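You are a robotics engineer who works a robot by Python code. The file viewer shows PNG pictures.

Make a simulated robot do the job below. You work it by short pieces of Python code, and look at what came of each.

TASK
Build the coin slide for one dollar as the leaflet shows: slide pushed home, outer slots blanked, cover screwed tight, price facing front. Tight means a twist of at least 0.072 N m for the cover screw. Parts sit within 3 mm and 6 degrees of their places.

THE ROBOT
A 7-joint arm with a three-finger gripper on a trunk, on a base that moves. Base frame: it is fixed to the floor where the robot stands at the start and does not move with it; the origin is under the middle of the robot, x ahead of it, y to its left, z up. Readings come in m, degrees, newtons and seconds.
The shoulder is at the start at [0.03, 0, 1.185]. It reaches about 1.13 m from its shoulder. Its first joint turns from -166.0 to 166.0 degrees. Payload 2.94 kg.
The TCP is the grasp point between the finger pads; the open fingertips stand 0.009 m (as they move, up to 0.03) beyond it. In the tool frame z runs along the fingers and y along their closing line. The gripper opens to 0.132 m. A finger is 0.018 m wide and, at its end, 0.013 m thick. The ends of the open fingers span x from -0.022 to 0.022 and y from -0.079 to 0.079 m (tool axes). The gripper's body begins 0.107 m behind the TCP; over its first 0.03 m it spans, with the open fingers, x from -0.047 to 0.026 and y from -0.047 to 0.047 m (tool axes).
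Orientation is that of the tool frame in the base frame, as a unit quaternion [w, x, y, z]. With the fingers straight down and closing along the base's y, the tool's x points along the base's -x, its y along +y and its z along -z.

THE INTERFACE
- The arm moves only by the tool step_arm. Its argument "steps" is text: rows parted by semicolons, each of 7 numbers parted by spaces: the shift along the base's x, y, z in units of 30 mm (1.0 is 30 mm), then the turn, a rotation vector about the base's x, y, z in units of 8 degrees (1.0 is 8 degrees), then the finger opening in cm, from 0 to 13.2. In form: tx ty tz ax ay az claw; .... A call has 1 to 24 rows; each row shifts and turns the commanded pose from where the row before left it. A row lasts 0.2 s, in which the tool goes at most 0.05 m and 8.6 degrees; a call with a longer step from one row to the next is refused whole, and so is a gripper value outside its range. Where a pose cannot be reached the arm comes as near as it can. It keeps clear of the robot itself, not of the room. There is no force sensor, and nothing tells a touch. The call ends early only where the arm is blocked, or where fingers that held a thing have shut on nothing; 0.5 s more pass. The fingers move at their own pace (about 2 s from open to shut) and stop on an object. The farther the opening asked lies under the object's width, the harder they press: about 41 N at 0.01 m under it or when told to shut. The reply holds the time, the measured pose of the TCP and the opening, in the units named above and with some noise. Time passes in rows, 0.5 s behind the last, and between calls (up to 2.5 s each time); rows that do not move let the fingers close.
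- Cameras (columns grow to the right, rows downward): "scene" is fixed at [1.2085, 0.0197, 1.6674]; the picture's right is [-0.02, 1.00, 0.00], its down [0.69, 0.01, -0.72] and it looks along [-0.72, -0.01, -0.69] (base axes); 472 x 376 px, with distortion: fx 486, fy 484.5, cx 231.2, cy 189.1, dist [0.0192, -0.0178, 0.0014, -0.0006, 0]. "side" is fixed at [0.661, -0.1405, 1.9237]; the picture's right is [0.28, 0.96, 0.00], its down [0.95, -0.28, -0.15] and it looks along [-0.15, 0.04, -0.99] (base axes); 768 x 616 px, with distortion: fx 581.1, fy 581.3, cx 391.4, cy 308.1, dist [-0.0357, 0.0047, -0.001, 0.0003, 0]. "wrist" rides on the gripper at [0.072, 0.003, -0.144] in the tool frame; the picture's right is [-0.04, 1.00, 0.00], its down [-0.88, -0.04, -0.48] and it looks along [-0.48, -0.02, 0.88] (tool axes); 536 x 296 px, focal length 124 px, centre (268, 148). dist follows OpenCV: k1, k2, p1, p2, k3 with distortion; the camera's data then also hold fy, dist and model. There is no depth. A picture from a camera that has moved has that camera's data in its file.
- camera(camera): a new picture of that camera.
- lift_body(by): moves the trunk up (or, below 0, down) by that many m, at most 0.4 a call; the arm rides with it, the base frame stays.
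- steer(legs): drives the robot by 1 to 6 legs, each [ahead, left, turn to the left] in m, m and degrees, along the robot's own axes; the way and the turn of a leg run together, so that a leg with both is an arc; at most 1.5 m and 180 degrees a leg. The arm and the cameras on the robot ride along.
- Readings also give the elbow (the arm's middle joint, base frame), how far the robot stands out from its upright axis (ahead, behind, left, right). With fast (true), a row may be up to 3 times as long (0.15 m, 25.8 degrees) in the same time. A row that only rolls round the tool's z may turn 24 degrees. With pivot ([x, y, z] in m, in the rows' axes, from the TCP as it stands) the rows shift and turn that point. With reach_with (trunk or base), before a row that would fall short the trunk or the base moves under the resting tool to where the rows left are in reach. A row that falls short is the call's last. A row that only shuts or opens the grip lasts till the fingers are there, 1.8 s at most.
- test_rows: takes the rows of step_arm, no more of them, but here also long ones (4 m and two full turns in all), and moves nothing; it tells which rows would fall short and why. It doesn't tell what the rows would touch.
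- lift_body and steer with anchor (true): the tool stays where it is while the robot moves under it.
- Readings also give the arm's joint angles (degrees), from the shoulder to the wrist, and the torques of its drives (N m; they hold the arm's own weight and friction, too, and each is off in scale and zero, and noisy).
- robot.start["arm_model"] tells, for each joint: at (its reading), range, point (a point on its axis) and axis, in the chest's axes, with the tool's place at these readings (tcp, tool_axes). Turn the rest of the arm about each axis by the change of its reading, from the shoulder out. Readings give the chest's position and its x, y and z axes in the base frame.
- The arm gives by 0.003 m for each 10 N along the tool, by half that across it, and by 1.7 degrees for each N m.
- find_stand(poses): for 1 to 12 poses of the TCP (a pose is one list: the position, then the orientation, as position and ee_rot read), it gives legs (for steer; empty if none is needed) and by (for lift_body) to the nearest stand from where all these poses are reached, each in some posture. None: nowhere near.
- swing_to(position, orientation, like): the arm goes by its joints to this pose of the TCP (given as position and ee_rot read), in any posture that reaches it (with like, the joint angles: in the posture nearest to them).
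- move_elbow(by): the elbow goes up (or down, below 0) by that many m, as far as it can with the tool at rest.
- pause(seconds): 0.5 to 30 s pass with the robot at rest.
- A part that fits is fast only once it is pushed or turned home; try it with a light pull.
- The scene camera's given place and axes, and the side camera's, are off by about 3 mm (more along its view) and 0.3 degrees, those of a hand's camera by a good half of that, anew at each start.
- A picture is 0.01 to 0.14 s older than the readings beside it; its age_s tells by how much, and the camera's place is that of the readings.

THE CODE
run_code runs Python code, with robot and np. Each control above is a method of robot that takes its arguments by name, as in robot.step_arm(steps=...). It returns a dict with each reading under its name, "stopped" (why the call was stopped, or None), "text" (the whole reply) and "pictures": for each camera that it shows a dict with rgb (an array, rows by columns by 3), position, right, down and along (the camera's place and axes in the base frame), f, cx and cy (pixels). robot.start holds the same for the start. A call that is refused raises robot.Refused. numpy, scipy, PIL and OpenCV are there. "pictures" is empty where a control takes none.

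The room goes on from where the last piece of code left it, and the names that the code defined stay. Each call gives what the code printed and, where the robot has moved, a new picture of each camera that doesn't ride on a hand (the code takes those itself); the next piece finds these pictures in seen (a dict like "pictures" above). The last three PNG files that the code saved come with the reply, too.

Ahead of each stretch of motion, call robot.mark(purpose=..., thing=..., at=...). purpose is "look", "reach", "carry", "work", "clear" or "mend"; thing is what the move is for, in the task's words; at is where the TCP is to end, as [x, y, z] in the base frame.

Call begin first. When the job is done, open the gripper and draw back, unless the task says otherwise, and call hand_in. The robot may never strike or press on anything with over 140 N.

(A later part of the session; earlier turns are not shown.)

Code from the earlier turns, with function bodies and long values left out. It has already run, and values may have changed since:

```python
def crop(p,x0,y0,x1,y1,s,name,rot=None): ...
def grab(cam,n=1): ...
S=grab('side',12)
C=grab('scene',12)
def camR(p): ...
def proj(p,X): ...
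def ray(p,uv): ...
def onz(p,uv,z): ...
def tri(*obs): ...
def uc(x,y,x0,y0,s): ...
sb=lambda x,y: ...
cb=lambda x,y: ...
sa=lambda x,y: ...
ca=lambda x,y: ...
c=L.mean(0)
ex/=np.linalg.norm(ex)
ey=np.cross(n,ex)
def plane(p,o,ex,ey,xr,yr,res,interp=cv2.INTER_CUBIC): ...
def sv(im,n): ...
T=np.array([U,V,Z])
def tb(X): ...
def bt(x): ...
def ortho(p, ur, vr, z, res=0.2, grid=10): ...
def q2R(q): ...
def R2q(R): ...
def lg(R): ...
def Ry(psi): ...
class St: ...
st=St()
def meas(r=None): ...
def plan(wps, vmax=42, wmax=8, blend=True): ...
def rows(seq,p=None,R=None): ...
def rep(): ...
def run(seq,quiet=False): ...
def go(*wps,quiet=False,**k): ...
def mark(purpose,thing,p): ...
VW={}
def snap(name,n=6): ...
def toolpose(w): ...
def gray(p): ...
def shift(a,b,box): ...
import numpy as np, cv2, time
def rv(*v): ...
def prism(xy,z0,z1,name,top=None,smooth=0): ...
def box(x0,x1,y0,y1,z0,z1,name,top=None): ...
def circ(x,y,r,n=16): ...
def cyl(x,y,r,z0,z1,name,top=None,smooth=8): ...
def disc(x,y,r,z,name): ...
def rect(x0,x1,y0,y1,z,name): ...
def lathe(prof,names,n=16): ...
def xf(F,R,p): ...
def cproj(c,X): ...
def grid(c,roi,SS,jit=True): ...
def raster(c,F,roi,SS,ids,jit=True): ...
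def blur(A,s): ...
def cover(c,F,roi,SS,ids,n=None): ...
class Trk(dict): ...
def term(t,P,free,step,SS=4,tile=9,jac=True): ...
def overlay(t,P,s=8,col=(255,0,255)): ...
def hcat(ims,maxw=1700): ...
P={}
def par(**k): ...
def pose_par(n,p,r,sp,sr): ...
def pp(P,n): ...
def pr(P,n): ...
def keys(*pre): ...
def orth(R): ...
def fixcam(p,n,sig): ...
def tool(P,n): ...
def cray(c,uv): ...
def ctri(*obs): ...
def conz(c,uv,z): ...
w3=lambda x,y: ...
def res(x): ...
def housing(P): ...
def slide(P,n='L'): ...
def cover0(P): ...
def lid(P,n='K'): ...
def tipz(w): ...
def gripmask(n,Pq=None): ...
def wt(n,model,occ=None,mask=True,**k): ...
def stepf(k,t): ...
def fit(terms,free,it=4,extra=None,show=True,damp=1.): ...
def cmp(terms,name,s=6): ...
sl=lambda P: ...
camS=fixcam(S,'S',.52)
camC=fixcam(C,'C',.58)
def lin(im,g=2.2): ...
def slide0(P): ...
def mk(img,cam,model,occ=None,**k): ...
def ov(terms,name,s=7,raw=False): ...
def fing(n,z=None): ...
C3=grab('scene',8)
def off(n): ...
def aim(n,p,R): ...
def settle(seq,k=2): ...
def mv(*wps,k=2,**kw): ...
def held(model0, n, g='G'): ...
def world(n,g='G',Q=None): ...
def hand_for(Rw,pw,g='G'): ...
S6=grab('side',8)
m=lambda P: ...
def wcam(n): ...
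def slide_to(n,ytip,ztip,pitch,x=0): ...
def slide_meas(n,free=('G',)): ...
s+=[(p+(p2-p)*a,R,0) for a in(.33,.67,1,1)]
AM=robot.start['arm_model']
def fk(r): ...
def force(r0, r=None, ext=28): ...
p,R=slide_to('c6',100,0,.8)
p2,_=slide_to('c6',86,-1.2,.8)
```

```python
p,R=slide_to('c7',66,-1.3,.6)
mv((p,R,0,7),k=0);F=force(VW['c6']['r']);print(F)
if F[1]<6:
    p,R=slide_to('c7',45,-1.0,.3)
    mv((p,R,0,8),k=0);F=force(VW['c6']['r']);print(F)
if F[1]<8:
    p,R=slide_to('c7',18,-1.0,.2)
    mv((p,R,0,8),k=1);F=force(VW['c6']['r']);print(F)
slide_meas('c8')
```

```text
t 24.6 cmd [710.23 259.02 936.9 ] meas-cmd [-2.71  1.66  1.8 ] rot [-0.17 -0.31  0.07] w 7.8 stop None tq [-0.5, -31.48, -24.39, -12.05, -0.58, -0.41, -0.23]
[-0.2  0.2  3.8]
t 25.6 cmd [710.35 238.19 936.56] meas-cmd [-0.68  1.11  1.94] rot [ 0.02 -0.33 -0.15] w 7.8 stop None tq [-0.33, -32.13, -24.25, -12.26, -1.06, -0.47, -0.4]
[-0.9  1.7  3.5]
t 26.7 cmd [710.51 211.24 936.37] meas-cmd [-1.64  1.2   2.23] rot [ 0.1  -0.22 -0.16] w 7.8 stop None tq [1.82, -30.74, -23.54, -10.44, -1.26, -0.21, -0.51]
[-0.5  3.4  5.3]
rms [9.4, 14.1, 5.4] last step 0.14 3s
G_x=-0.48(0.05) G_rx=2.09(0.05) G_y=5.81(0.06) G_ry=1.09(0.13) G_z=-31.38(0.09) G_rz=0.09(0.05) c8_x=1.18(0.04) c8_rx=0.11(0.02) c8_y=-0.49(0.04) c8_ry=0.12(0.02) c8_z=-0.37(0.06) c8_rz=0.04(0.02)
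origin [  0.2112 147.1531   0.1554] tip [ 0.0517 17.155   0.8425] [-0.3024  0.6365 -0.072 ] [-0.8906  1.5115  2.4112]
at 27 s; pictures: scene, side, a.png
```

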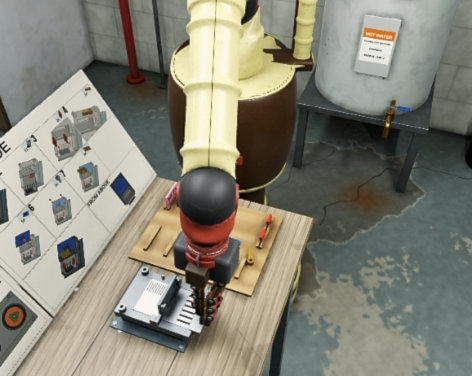

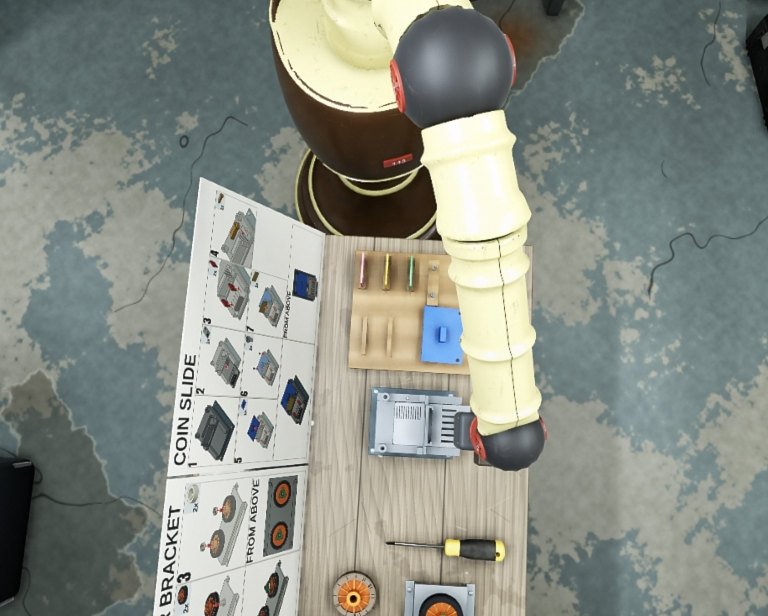

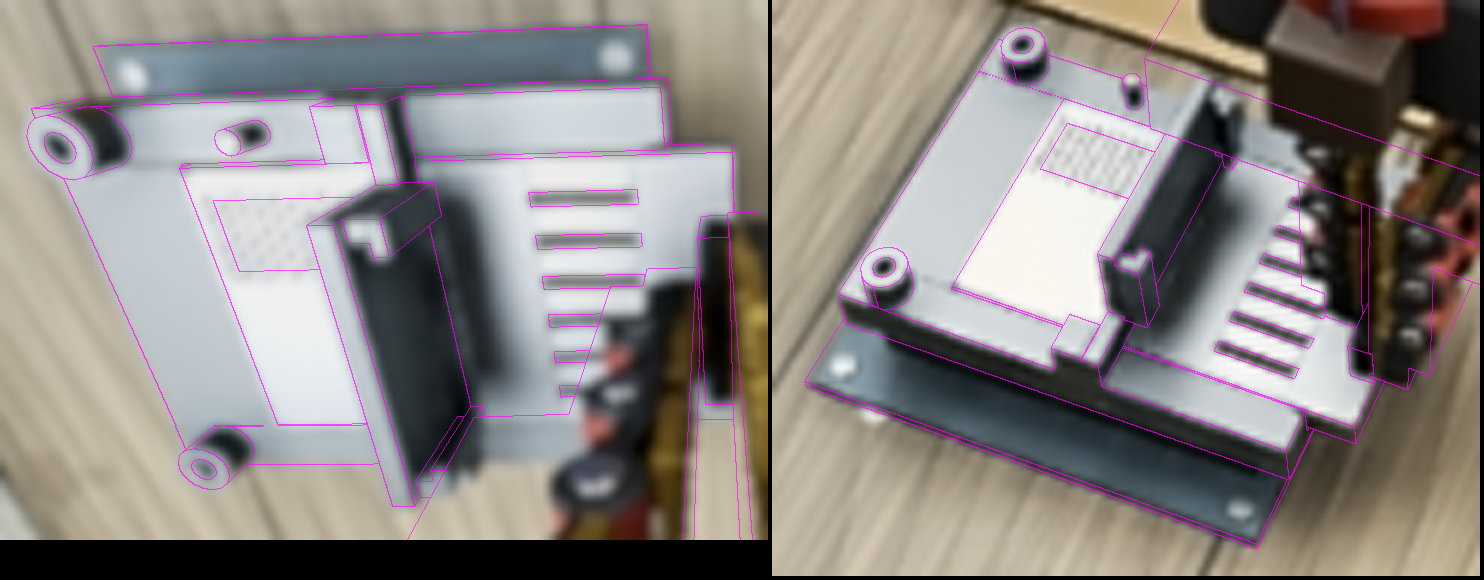

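```python
mv((st.p+[0,-6,.5],None,0,3),k=1);print(force(VW['c6']['r']));slide_meas('c9')
```

```text
t 27.6 cmd [710.51 205.24 936.87] meas-cmd [-1.29  6.79  1.93] rot [ 0.53 -0.03 -0.27] w 7.8 stop None tq [11.18, -31.63, -23.15, -10.19, -4.26, 0.62, -0.52]
[-1.9 16.6  3.3]
rms [10.3, 13.4, 5.5] last step 0.15 3s
G_x=-0.60(0.05) G_rx=1.74(0.06) G_y=5.80(0.06) G_ry=0.96(0.12) G_z=-31.21(0.10) G_rz=0.18(0.04) c9_x=0.15(0.04) c9_rx=0.07(0.02) c9_y=0.06(0.04) c9_ry=0.12(0.02) c9_z=-0.20(0.06) c9_rz=0.05(0.02)
origin [  0.5192 146.7956   0.336 ] tip [ 0.2427 16.7979  1.0507] [-0.3144  0.5812 -0.1234] [-0.4236  6.9794  1.9   ]
at 28 s; pictures: scene, side, a.png
```

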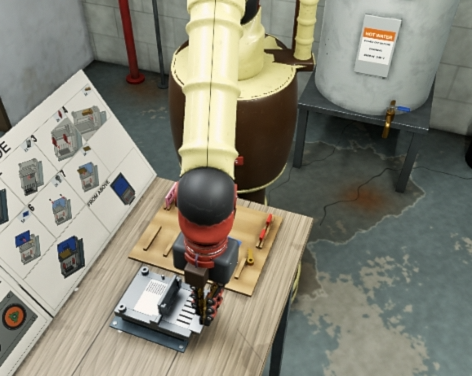

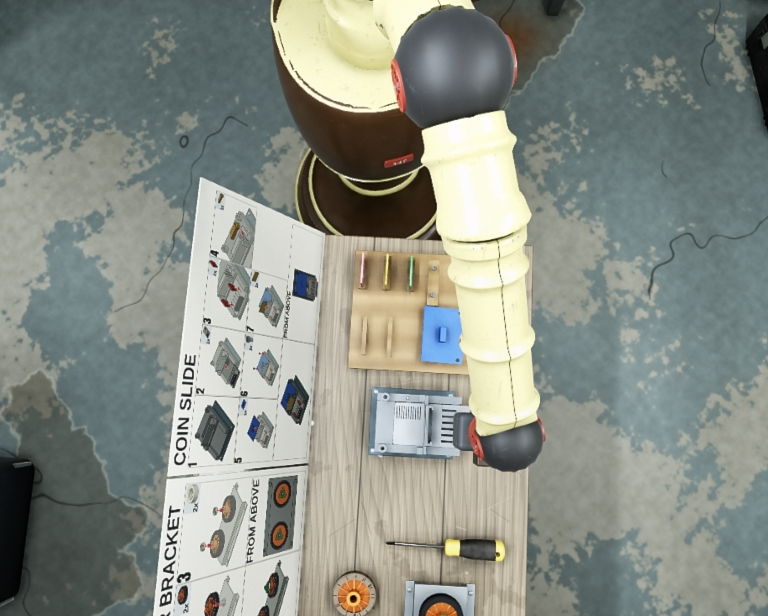

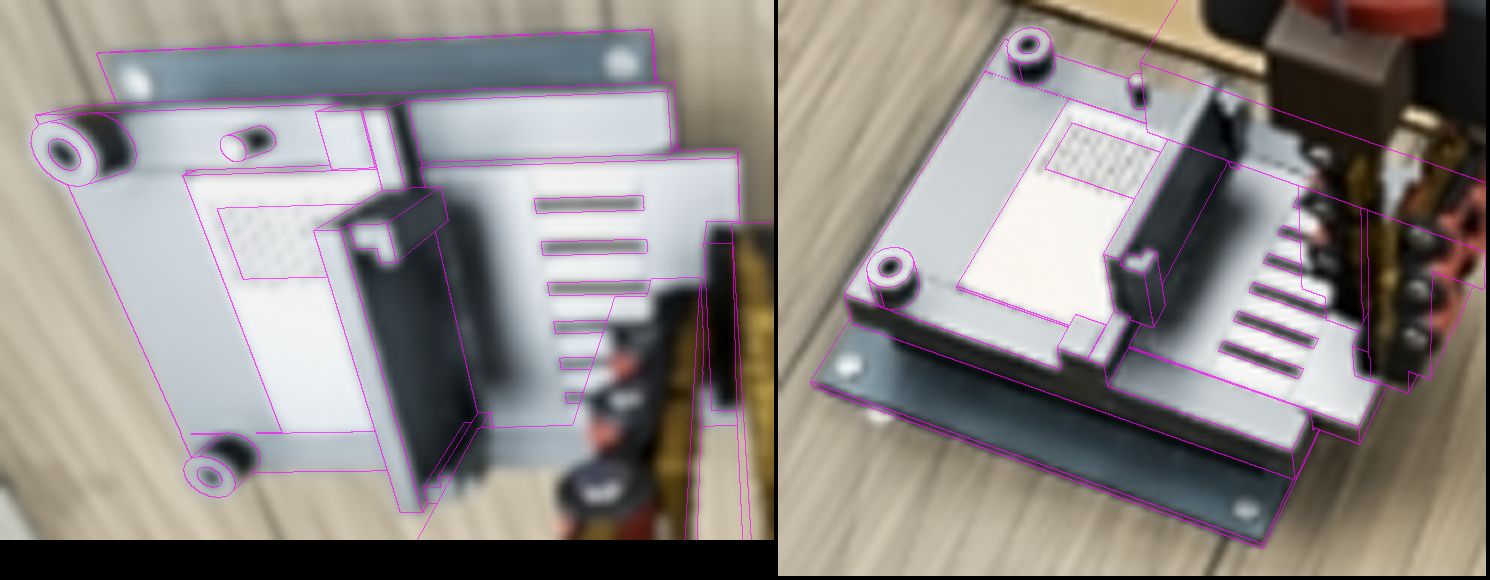

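```python
def around(img,cam,X,r,s,ry=None):
    uv=np.round(cproj(cam(P),np.array(X,float))[0]).astype(int);ry=ry or r
    im=np.pad(img['rgb'],((200,200),(200,200),(0,0)))[uv[1]+200-ry:uv[1]+200+ry,uv[0]+200-r:uv[0]+200+r]
    if im.size==0: return np.zeros((4,4,3),np.uint8)
    return np.clip(cv2.resize(im,None,fx=s,fy=s,interpolation=cv2.INTER_CUBIC),0,255).astype(np.uint8)
X=(455,246,885)
sv(hcat([around(C,camC,X,28,10),around(S,camS,X,28,10)]+[around(VW[n],wcam(n),X,40,8,24) for n in('start','b1','c1')]),'a.png')
o=c+0.065*ex+.12*ey
sv(np.vstack([plane(S6,o,ex,-ey,(-.1,.14),(-.07,.05),.00016,cv2.INTER_LANCZOS4),plane(VW['a1'],o,ex,-ey,(-.1,.14),(-.07,.05),.00016,cv2.INTER_LANCZOS4)]),'b.png')
```

```text
at 28 s; pictures: a.png, b.png
```

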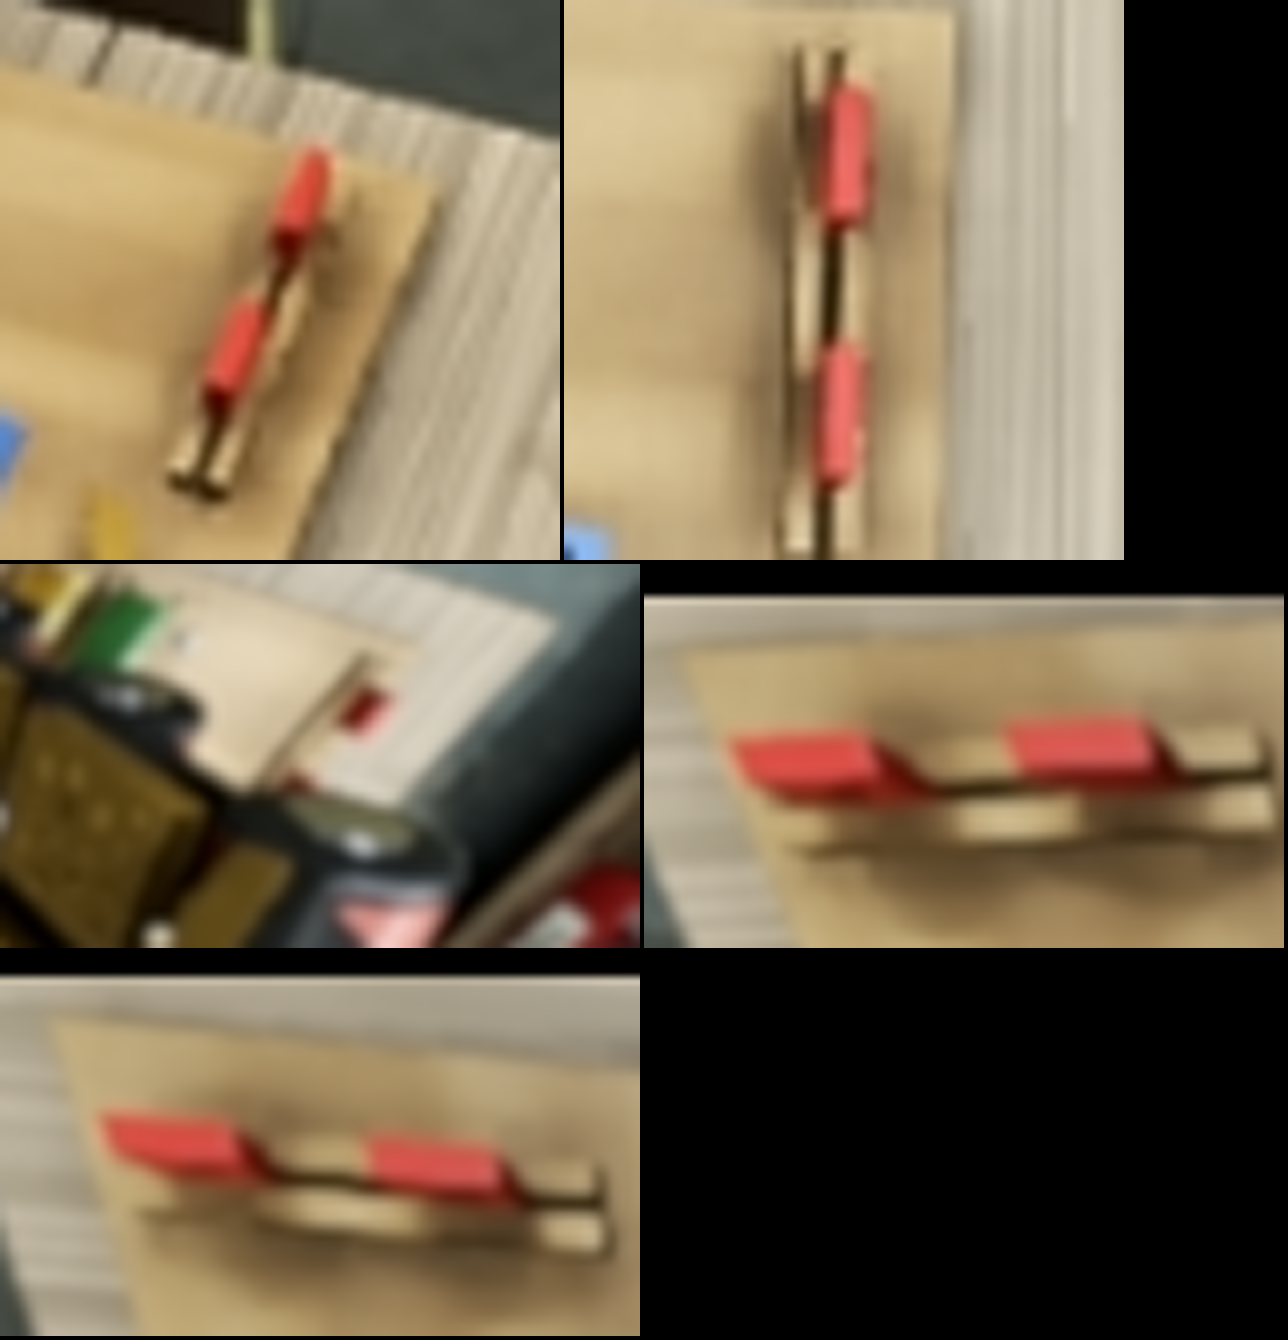

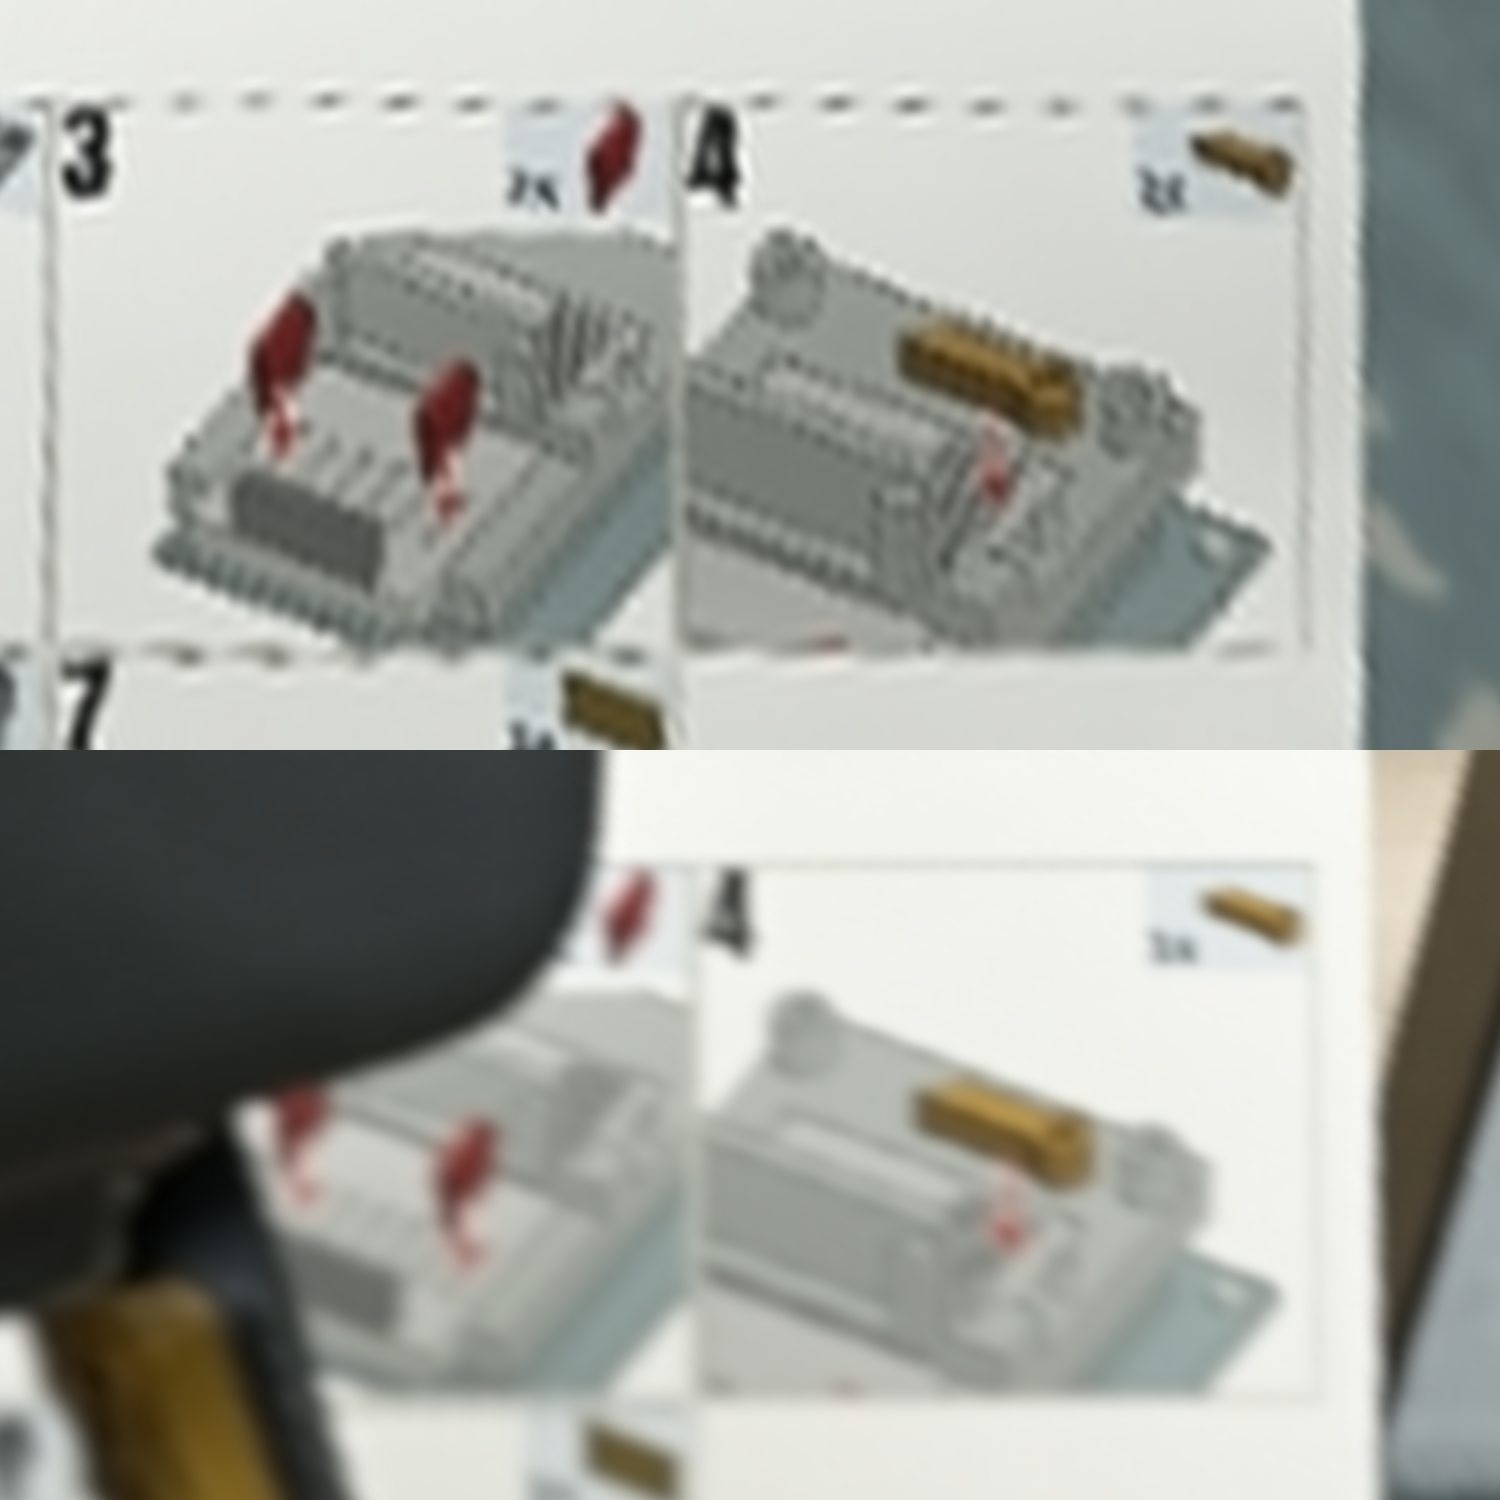

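```python
mark('clear','slide',(705,212,975))
p0=st.p.copy();Rk=st.R
run([(p0+[0,4.5,1],Rk,0),(p0+[0,4.5,1],Rk,24)],quiet=True)
mark('reach','blank',(481,245,912))
mv((p0+[0,6,28],Rk,24,16),((680,222,978),Ry(0),24,30),((600,238,965),Ry(0),24,30),k=2);snap('d1',10)
mv(((483,243,936),Ry(0),24,30),k=3);snap('d2',10);C7=grab('scene',8);S7=grab('side',8)
crop(VW['d1'],0,0,536,230,3,'a.png');crop(VW['d2'],0,0,536,230,3,'b.png')
```

```text
t 30.8 cmd [600. 238. 965.] meas-cmd [-2.08  2.94  1.1 ] rot [-0.41 -0.3   0.2 ] w 23.8 stop None tq [-0.71, -26.05, -22.65, -10.62, -0.18, -0.6, -0.41]
t 32.4 cmd [483. 243. 936.] meas-cmd [-2.33  1.69  2.1 ] rot [-0.41 -0.3   0.2 ] w 23.8 stop None tq [-0.9, -22.1, -20.04, -8.7, -0.12, -0.35, -0.4]
at 32 s; pictures: scene, side, a.png, b.png
```

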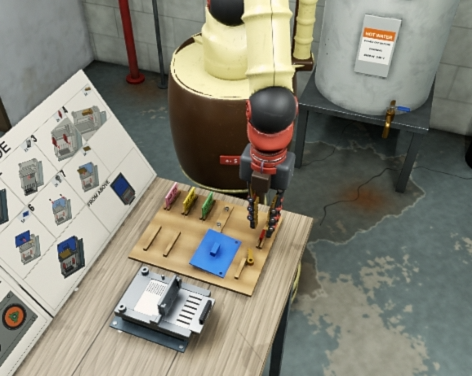

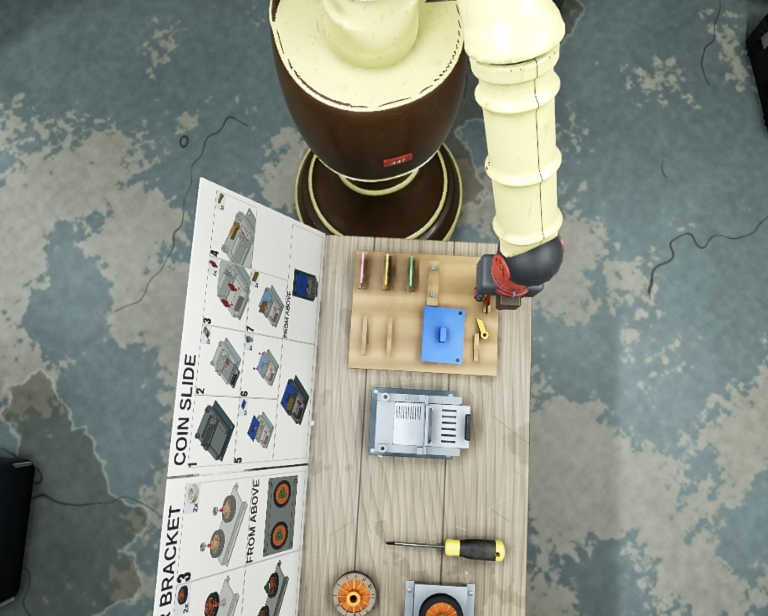

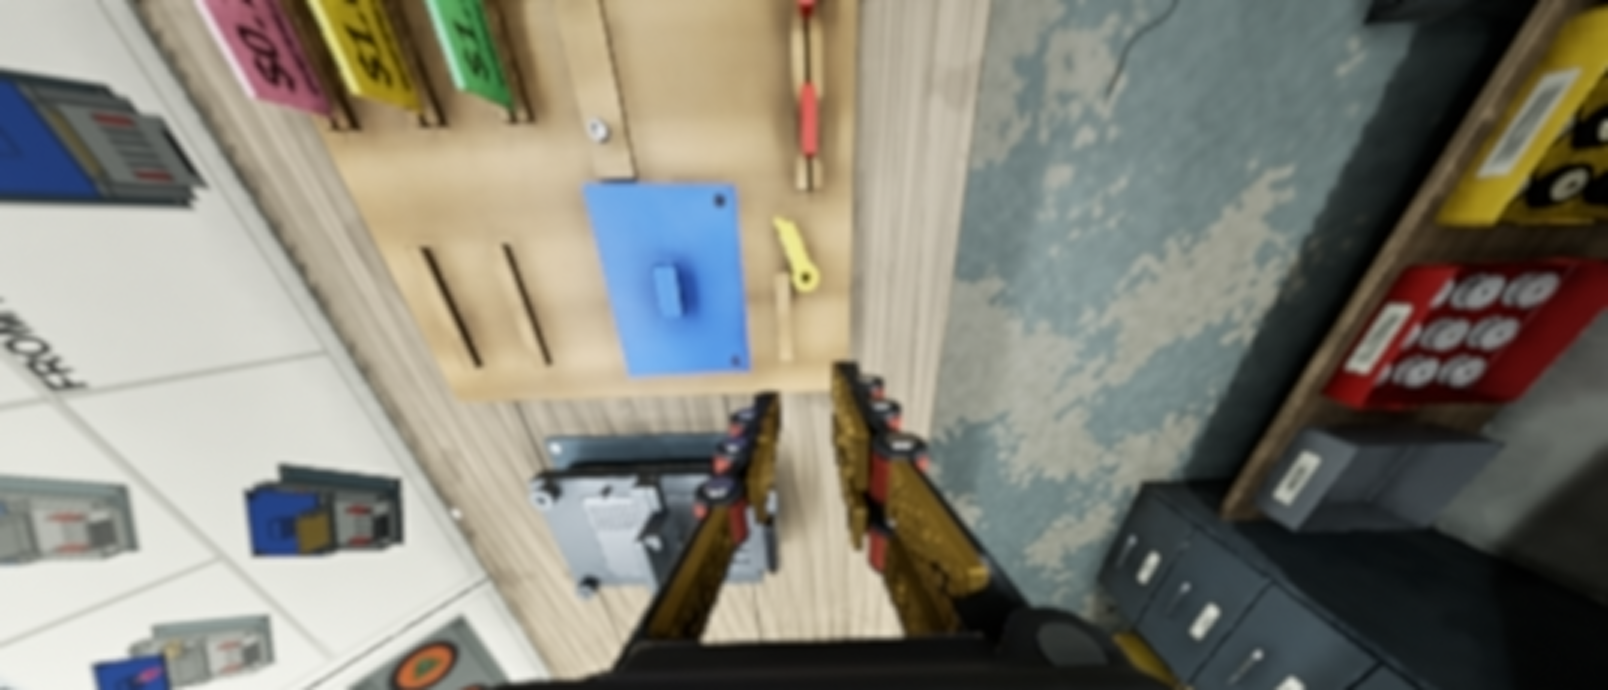

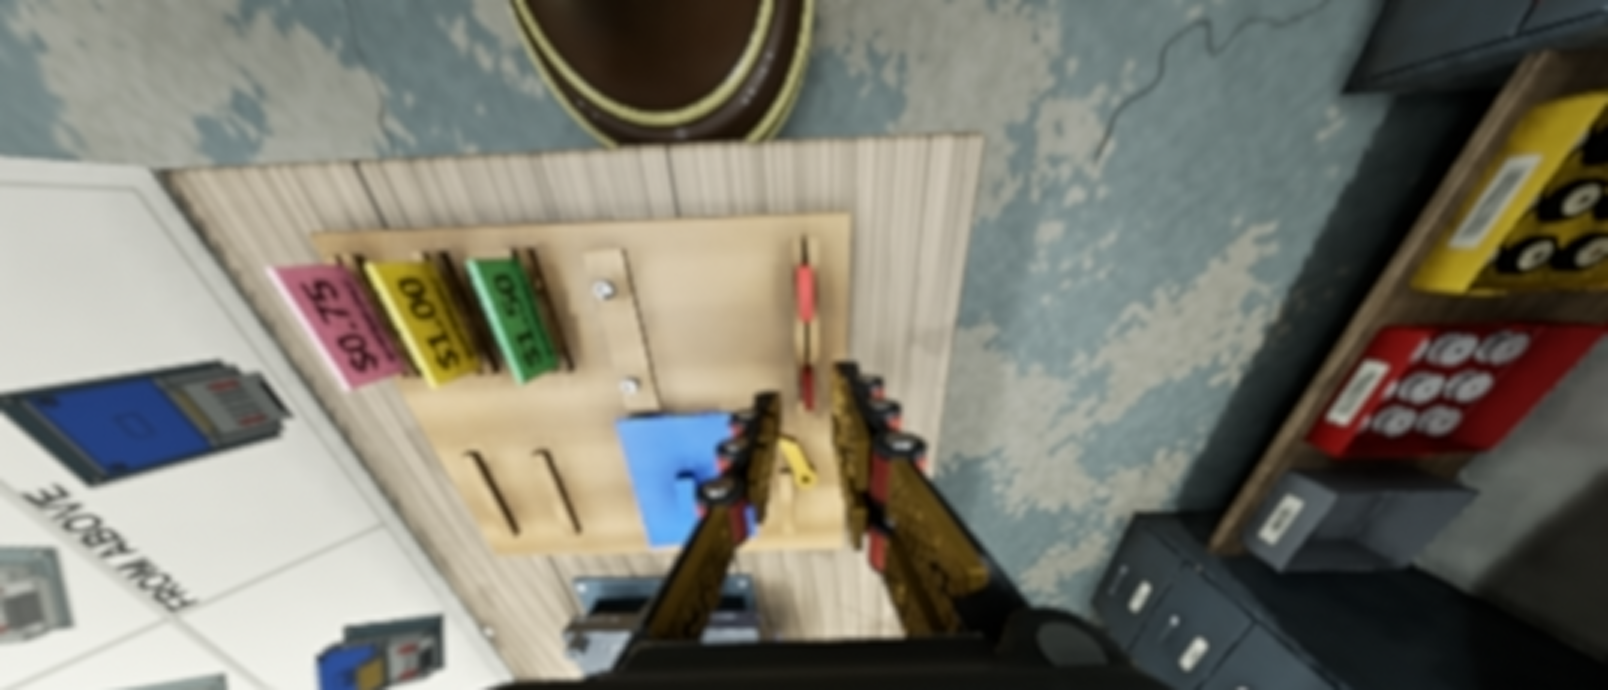

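```python
pose_par('Y',(510,134,871),(0,0,.33),3,(.03,.03,1))
par(y_a=(108.5,2),y_b=(134,2),y_rc=(110.5,2),y_ri=(1.7,.5),y_ro=(6.5,1),y_r0=(-98,3),y_r1=(-1,3),y_rh=(7,2),y_s0=(-97,3),y_s1=(-11,3),y_sa=(1,2),y_sb=(21.5,2),y_sh=(7,2))
def tray(P):
    g=lambda k:P['y_'+k]
    F=box(-g('a'),g('a'),-g('b'),g('b'),-4,0,'tray')+box(g('s0'),g('s1'),g('sa'),g('sb'),0,g('sh'),'sblock')
    for s in(-1,1):F+=box(g('r0'),g('r1'),g('rc')+s*g('ri'),g('rc')+s*g('ro'),0,g('rh'),'rack%d'%s)
    F+=rect(g('r0'),g('r1'),g('rc')-g('ri'),g('rc')+g('ri'),.03,'gap')
    return xf(F,pr(P,'Y'),pp(P,'Y'))
par(n_l=(12.3,1),n_w=(3.2,.7),n_h=(11,1.5),n_tw=(1.3,.2),n_H=(21,1.5))
def blank0(P,n='bl'):   # origin top centre, long along local x
    g=lambda k:P['n_'+k];return box(-g('l'),g('l'),-g('w'),g('w'),-g('h'),0,n)+box(-g('l'),g('l'),-g('tw'),g('tw'),-g('H'),-g('h'),n+'t')
pose_par('B1',(481,245,892),(0,0,0),3,(4,.3,2));pose_par('B2',(433,245,892),(0,0,0),3,(4,.3,2))
def inst(m0,n): return lambda P:xf(m0(P,n),pr(P,n),pp(P,n))
par(q_l=(28,1.5),q_w=(2,.5),q_h=(36,2))
def plate0(P,n='pl'): return box(-P['q_l'],P['q_l'],-P['q_w'],P['q_w'],-P['q_h'],0,n)+[('!txt',np.array([(-19,P['q_w']+.05,-24),(-19,P['q_w']+.05,-13),(19,P['q_w']+.05,-13),(19,P['q_w']+.05,-24)]))]
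for n,v in(('Q1',15),('Q2',59),('Q3',103)):pose_par(n,(441,v,907),(0,0,0),3,(3,.2,2))
par(w_r=(7,1),w_hr=(3,.5),w_t=(8,1.5),w_hw=(4.5,1),w_l1=(32,2),w_l2=(28,2))
def pawl0(P,n='pw'):   # origin on top at the hole, arm along local +x
    g=lambda k:P['w_'+k]
    return cyl(0,0,g('r'),-g('t'),0,n+'hub',n+'top',4)+prism([(3,-g('hw')),(g('l2'),-g('hw')),(g('l1'),g('hw')),(3,g('hw'))],-g('t'),0,n+'arm',n+'top')+disc(0,0,g('hr'),.03,n+'hole')
pose_par('A',(547,242,879),(0,0,-155),3,(.3,.3,5))
par(e_r=(4.6,.7),e_h=(3.5,1))
def screw0(P,n='sc'): return cyl(0,0,P['e_r'],-P['e_h'],0,n,smooth=16)+disc(0,0,1.8,.03,n+'x')
pose_par('E1',(429,144.5,881),(0,0,0),3,.01);pose_par('E2',(478.5,144.8,881),(0,0,0),3,.01)
def allm(*ms): return lambda P:sum((m(P) for m in ms),[])
B1,B2,Q1,Q2,Q3,PA,E1,E2=[inst(m,n) for m,n in[(blank0,'B1'),(blank0,'B2'),(plate0,'Q1'),(plate0,'Q2'),(plate0,'Q3'),(pawl0,'A'),(screw0,'E1'),(screw0,'E2')]]
TR=allm(tray,B1,B2,Q1,Q2,Q3,PA,E1,E2,lid)
tT=[mk(S6,camS,TR,SS=3),mk(C3,camC,TR,gripmask('b1'),SS=3),wt('b1',TR,slide(P),SS=3),wt('d1',TR,SS=3),wt('d2',TR,SS=3)]
tT[1]=mk(C,camC,TR,slide(P),SS=3)
def rest(P): return [(P['B1_z']-P['n_H']-P['Y_z'])/.1,(P['B2_z']-P['B1_z'])/.05,(P['Q1_z']-P['Q2_z'])/.05,(P['Q3_z']-P['Q2_z'])/.05,(P['Q2_z']-P['q_h']-P['Y_z'])/.1,(P['A_z']-P['w_t']-P['Y_z'])/.1,(P['E1_z']-P['E2_z'])/.05]
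fit(tT[3:],keys('d1','d2'),2)
frT=keys('Y','y','n','B1','B2','q','Q1','Q2','Q3','w','A','e')+[a+b for a in('E1_','E2_') for b in 'xyz']
fit(tT,frT,3,extra=rest);ov(tT[:3],'a.png',4);ov(tT[3:],'b.png',6)
```

```text
rms [11.5, 14.0] last step 0.54 1s
d1_x=0.63(0.08) d1_rx=0.02(0.02) d1_y=-1.05(0.06) d1_ry=0.07(0.02) d1_z=0.19(0.10) d1_rz=0.11(0.02) d2_x=1.06(0.09) d2_rx=-0.11(0.05) d2_y=-0.37(0.09) d2_ry=-0.12(0.04) d2_z=-1.01(0.15) d2_rz=-0.12(0.03)
rms [13.8, 15.7, 10.0, 8.8, 13.2] last step 1.18 38s
Y_x=509.18(0.05) Y_rx=-0.01(0.03) Y_y=132.94(0.05) Y_ry=0.04(0.03) Y_z=869.94(0.09) Y_rz=0.14(0.03) y_a=108.68(0.05) y_b=134.63(0.05) y_rc=111.24(0.08) y_ri=1.83(0.05) y_ro=6.40(0.07) y_r0=-99.24(0.26) y_r1=-3.33(0.27) y_rh=7.20(0.20) y_s0=-96.80(0.19) y_s1=-12.02(0.12) y_sa=2.17(0.13) y_sb=21.98(0.10) y_sh=5.66(0.21) n_l=11.72(0.10) n_w=2.95(0.05) n_h=13.09(0.27) n_tw=1.46(0.15) n_H=22.53(0.22) B1_x=479.74(0.13) B1_rx=-0.85(0.16) B1_y=244.84(0.07) B1_ry=0.05(0.27) B1_z=892.48(0.18) B1_rz=-0.51(0.26) B2_x=432.11(0.14) B2_rx=0.83(0.18) B2_y=244.74(0.09) B2_ry=-0.03(0.28) B2_z=892.48(0.18) B2_rz=1.01(0.33) q_l=27.89(0.07) q_w=1.78(0.03) q_h=36.18(0.13) Q1_x=440.94(0.11) Q1_rx=2.21(0.38) Q1_y=14.06(0.08) Q1_ry=-0.09(0.15) Q1_z=906.15(0.07) Q1_rz=0.17(0.19) Q2_x=440.68(0.15) Q2_rx=-1.19(0.26) Q2_y=58.19(0.06) Q2_ry=0.04(0.16) Q2_z=906.10(0.06) Q2_rz=-0.17(0.17) Q3_x=441.06(0.13) Q3_rx=0.89(0.27) Q3_y=102.28(0.06) Q3_ry=0.04(0.16) Q3_z=906.04(0.07) Q3_rz=0.42(0.17) w_r=7.42(0.08) w_hr=3.11(0.10) w_t=8.60(0.23) w_hw=4.64(0.06) w_l1=33.13(0.42) w_l2=26.59(0.37) A_x=545.29(0.07) A_rx=0.11(0.22) A_y=241.77(0.06) A_ry=0.18(0.25) A_z=878.53(0.19) A_rz=-157.65(0.24) e_r=4.94(0.14) e_h=3.71(0.51) E1_x=428.21(0.23) E1_y=144.36(0.21) E1_z=880.89(0.37) E2_x=478.23(0.23) E2_y=144.40(0.18)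 E2_z=880.89(0.37)
at 32 s; pictures: a.png, b.png
```

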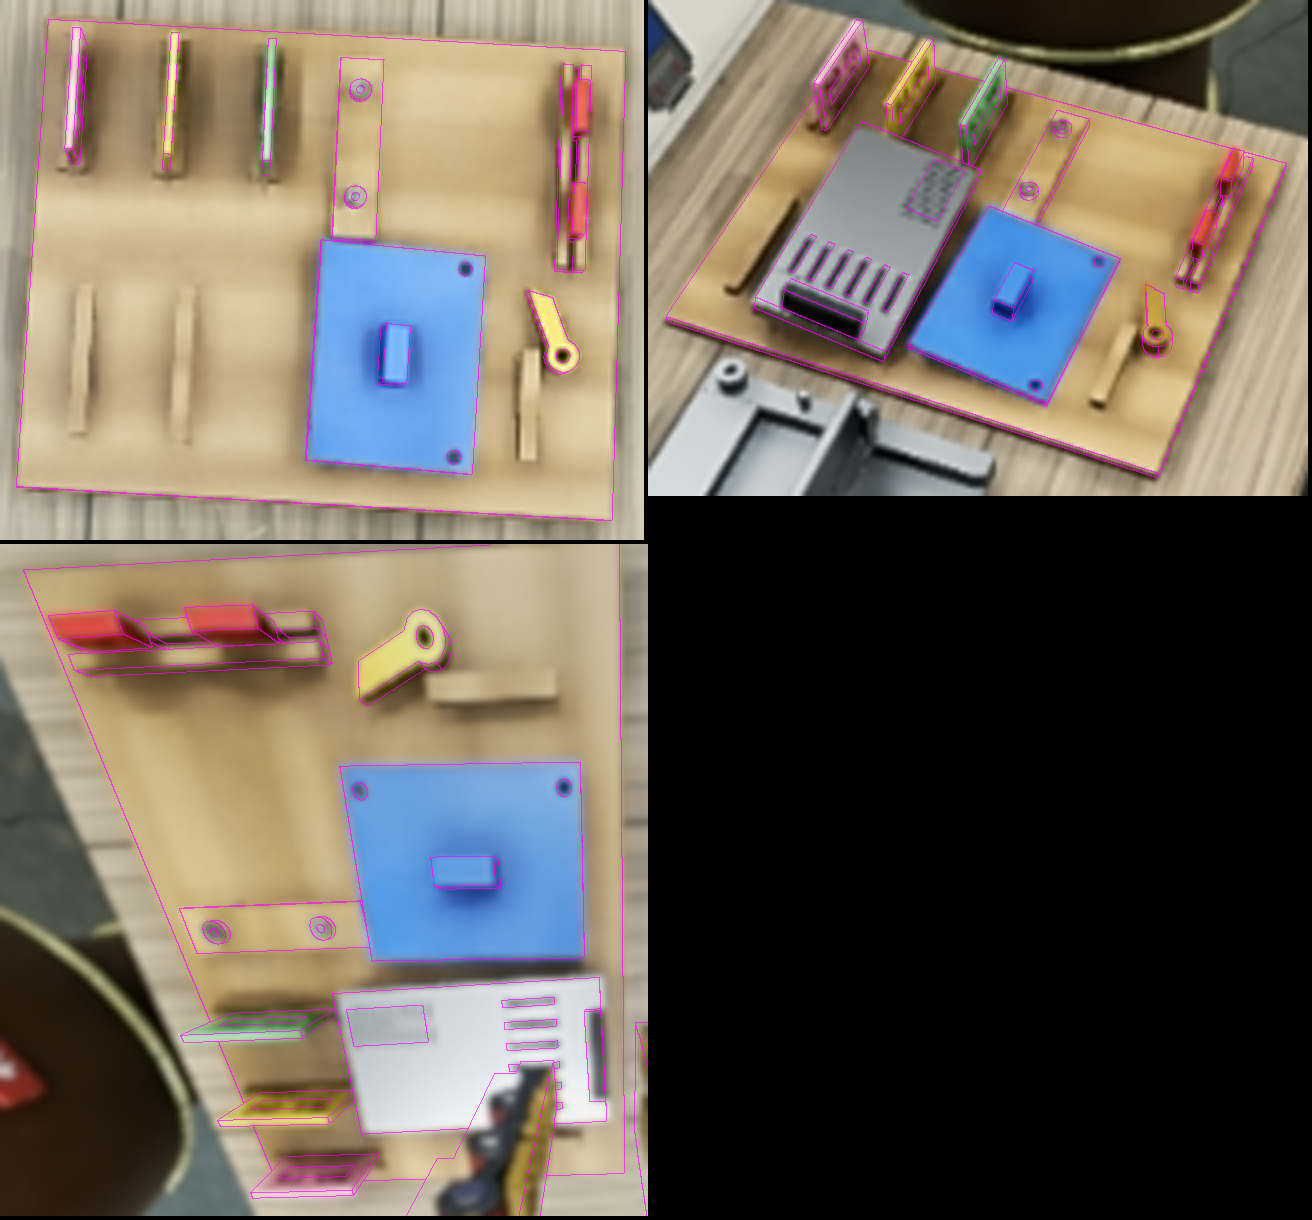

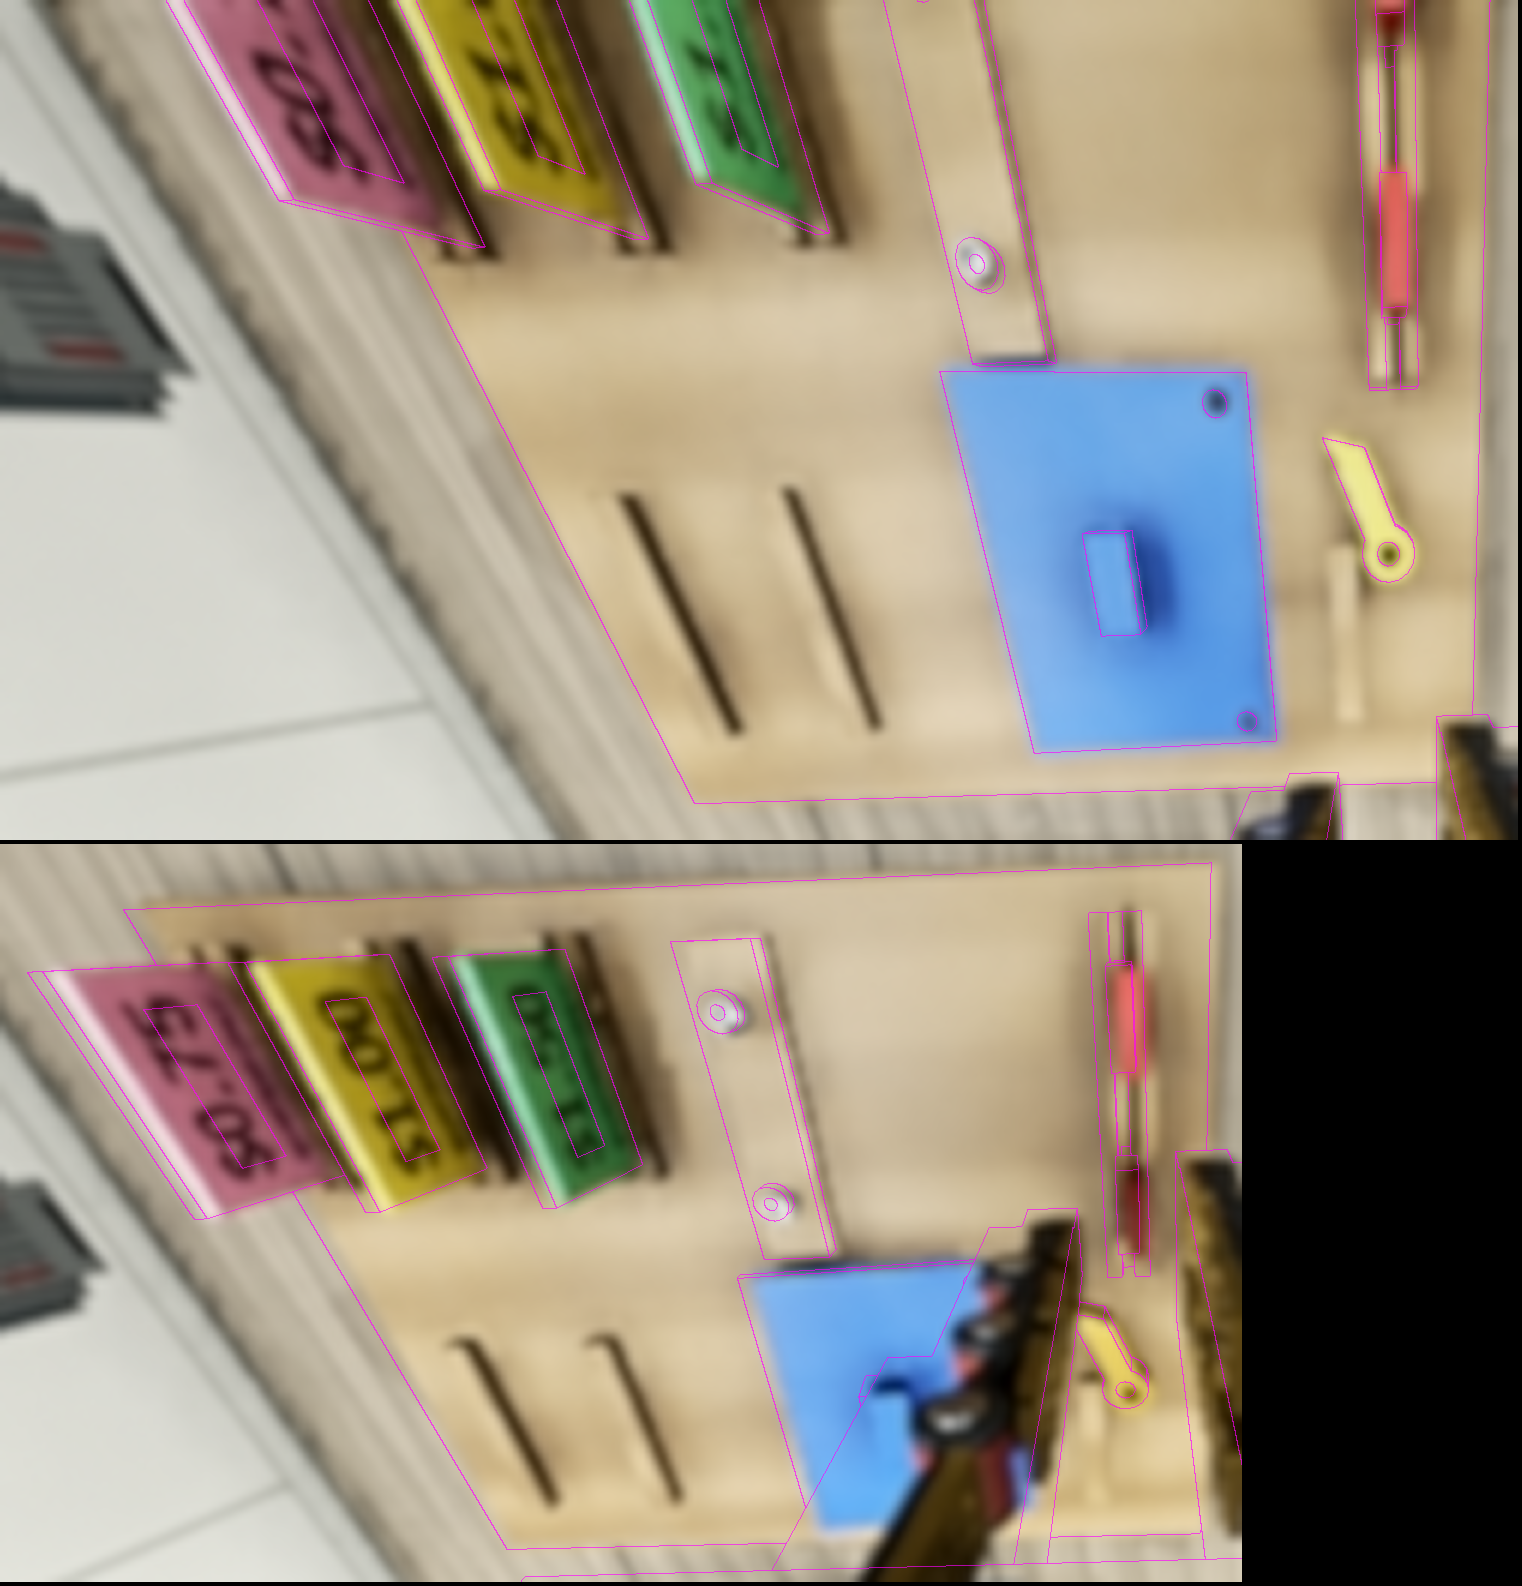

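```python
par(y_p0=(-100,2),y_p1=(-36,2),y_pc=(-74.8,1),y_pd=(44,.5),y_pi=(2.2,.3),y_po=(7,1),y_ph=(8,2),y_b0=(14,3),y_b1=(83,3),y_bv=(-107,3),y_bv2=(-57,3),y_bw=(4,1),y_bh=(8,2),y_c0=(35,3),y_c1=(86,3),y_cv=(94.5,3))
def tray(P):
    g=lambda k:P['y_'+k]
    F=box(-g('a'),g('a'),-g('b'),g('b'),-4,0,'tray')+box(g('s0'),g('s1'),g('sa'),g('sb'),0,g('sh'),'sblock')
    for s in(-1,1):
        F+=box(g('r0'),g('r1'),g('rc')+s*g('ri'),g('rc')+s*g('ro'),0,g('rh'),'rack%d'%s)
        for i in(-1,0,1):
            v=g('pc')+i*g('pd');F+=box(g('p0'),g('p1'),v+s*g('pi'),v+s*g('po'),0,g('ph'),'pr%d%d'%(s,i))
    for k in('bv','bv2'):F+=box(g('b0'),g('b1'),g(k)-g('bw'),g(k)+g('bw'),0,g('bh'),k)
    F+=box(g('c0'),g('c1'),g('cv')-g('bw'),g('cv')+g('bw'),0,g('bh'),'crib')
    F+=rect(g('r0'),g('r1'),g('rc')-g('ri'),g('rc')+g('ri'),.03,'gap')
    return xf(F,pr(P,'Y'),pp(P,'Y'))
def plate0(P,n='pl'): return box(-P['q_l'],P['q_l'],-P['q_w'],P['q_w'],-P['q_h'],0,n)+[('!txt',np.array([(-19,P['q_w']+.05,-20),(-19,P['q_w']+.05,-9),(19,P['q_w']+.05,-9),(19,P['q_w']+.05,-20)]))]
def memo(m):
    cache={};ks=[]
    def f(P):
        if not ks:
            t=Trk(P);m(t);ks.extend(sorted(t.used))
        key=tuple(P[k] for k in ks)
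        if key not in cache:
            if len(cache)>200:cache.clear()
            cache[key]=m(P)
        return cache[key]
    return f
B1,B2,Q1,Q2,Q3,PA,E1,E2=[memo(inst(m,n)) for m,n in[(blank0,'B1'),(blank0,'B2'),(plate0,'Q1'),(plate0,'Q2'),(plate0,'Q3'),(pawl0,'A'),(screw0,'E1'),(screw0,'E2')]]
TRAY,LID,HOU=memo(tray),memo(lid),memo(housing)
TR=allm(TRAY,B1,B2,Q1,Q2,Q3,PA,E1,E2,LID)
tT=[mk(S6,camS,TR,SS=3,wt=.15),mk(C,camC,TR,slide(P),SS=3,wt=.25),wt('b1',TR,slide(P),SS=3,wt=.25),wt('d1',TR,SS=3,wt=.25),wt('d2',TR,SS=3,wt=.25)]
fit([tT[0],tT[1],tT[3]],[k for k in keys('y') if k[2] in 'pbc'],3,show=False)
P['d2_y']-=1.5
fit(tT[3:],keys('d1','d2'),5);ov(tT[3:],'b.png',6)
```

```text
rms [12.8, 15.4, 8.0] last step 0.32 6s
rms [7.3, 9.3] last step 0.09 3s
d1_x=1.01(0.12) d1_rx=-0.05(0.03) d1_y=-1.56(0.09) d1_ry=0.05(0.04) d1_z=-0.57(0.15) d1_rz=0.11(0.03) d2_x=0.82(0.13) d2_rx=-0.06(0.04) d2_y=-2.72(0.11) d2_ry=0.04(0.04) d2_z=0.63(0.18) d2_rz=0.07(0.04)
at 32 s; pictures: b.png
```

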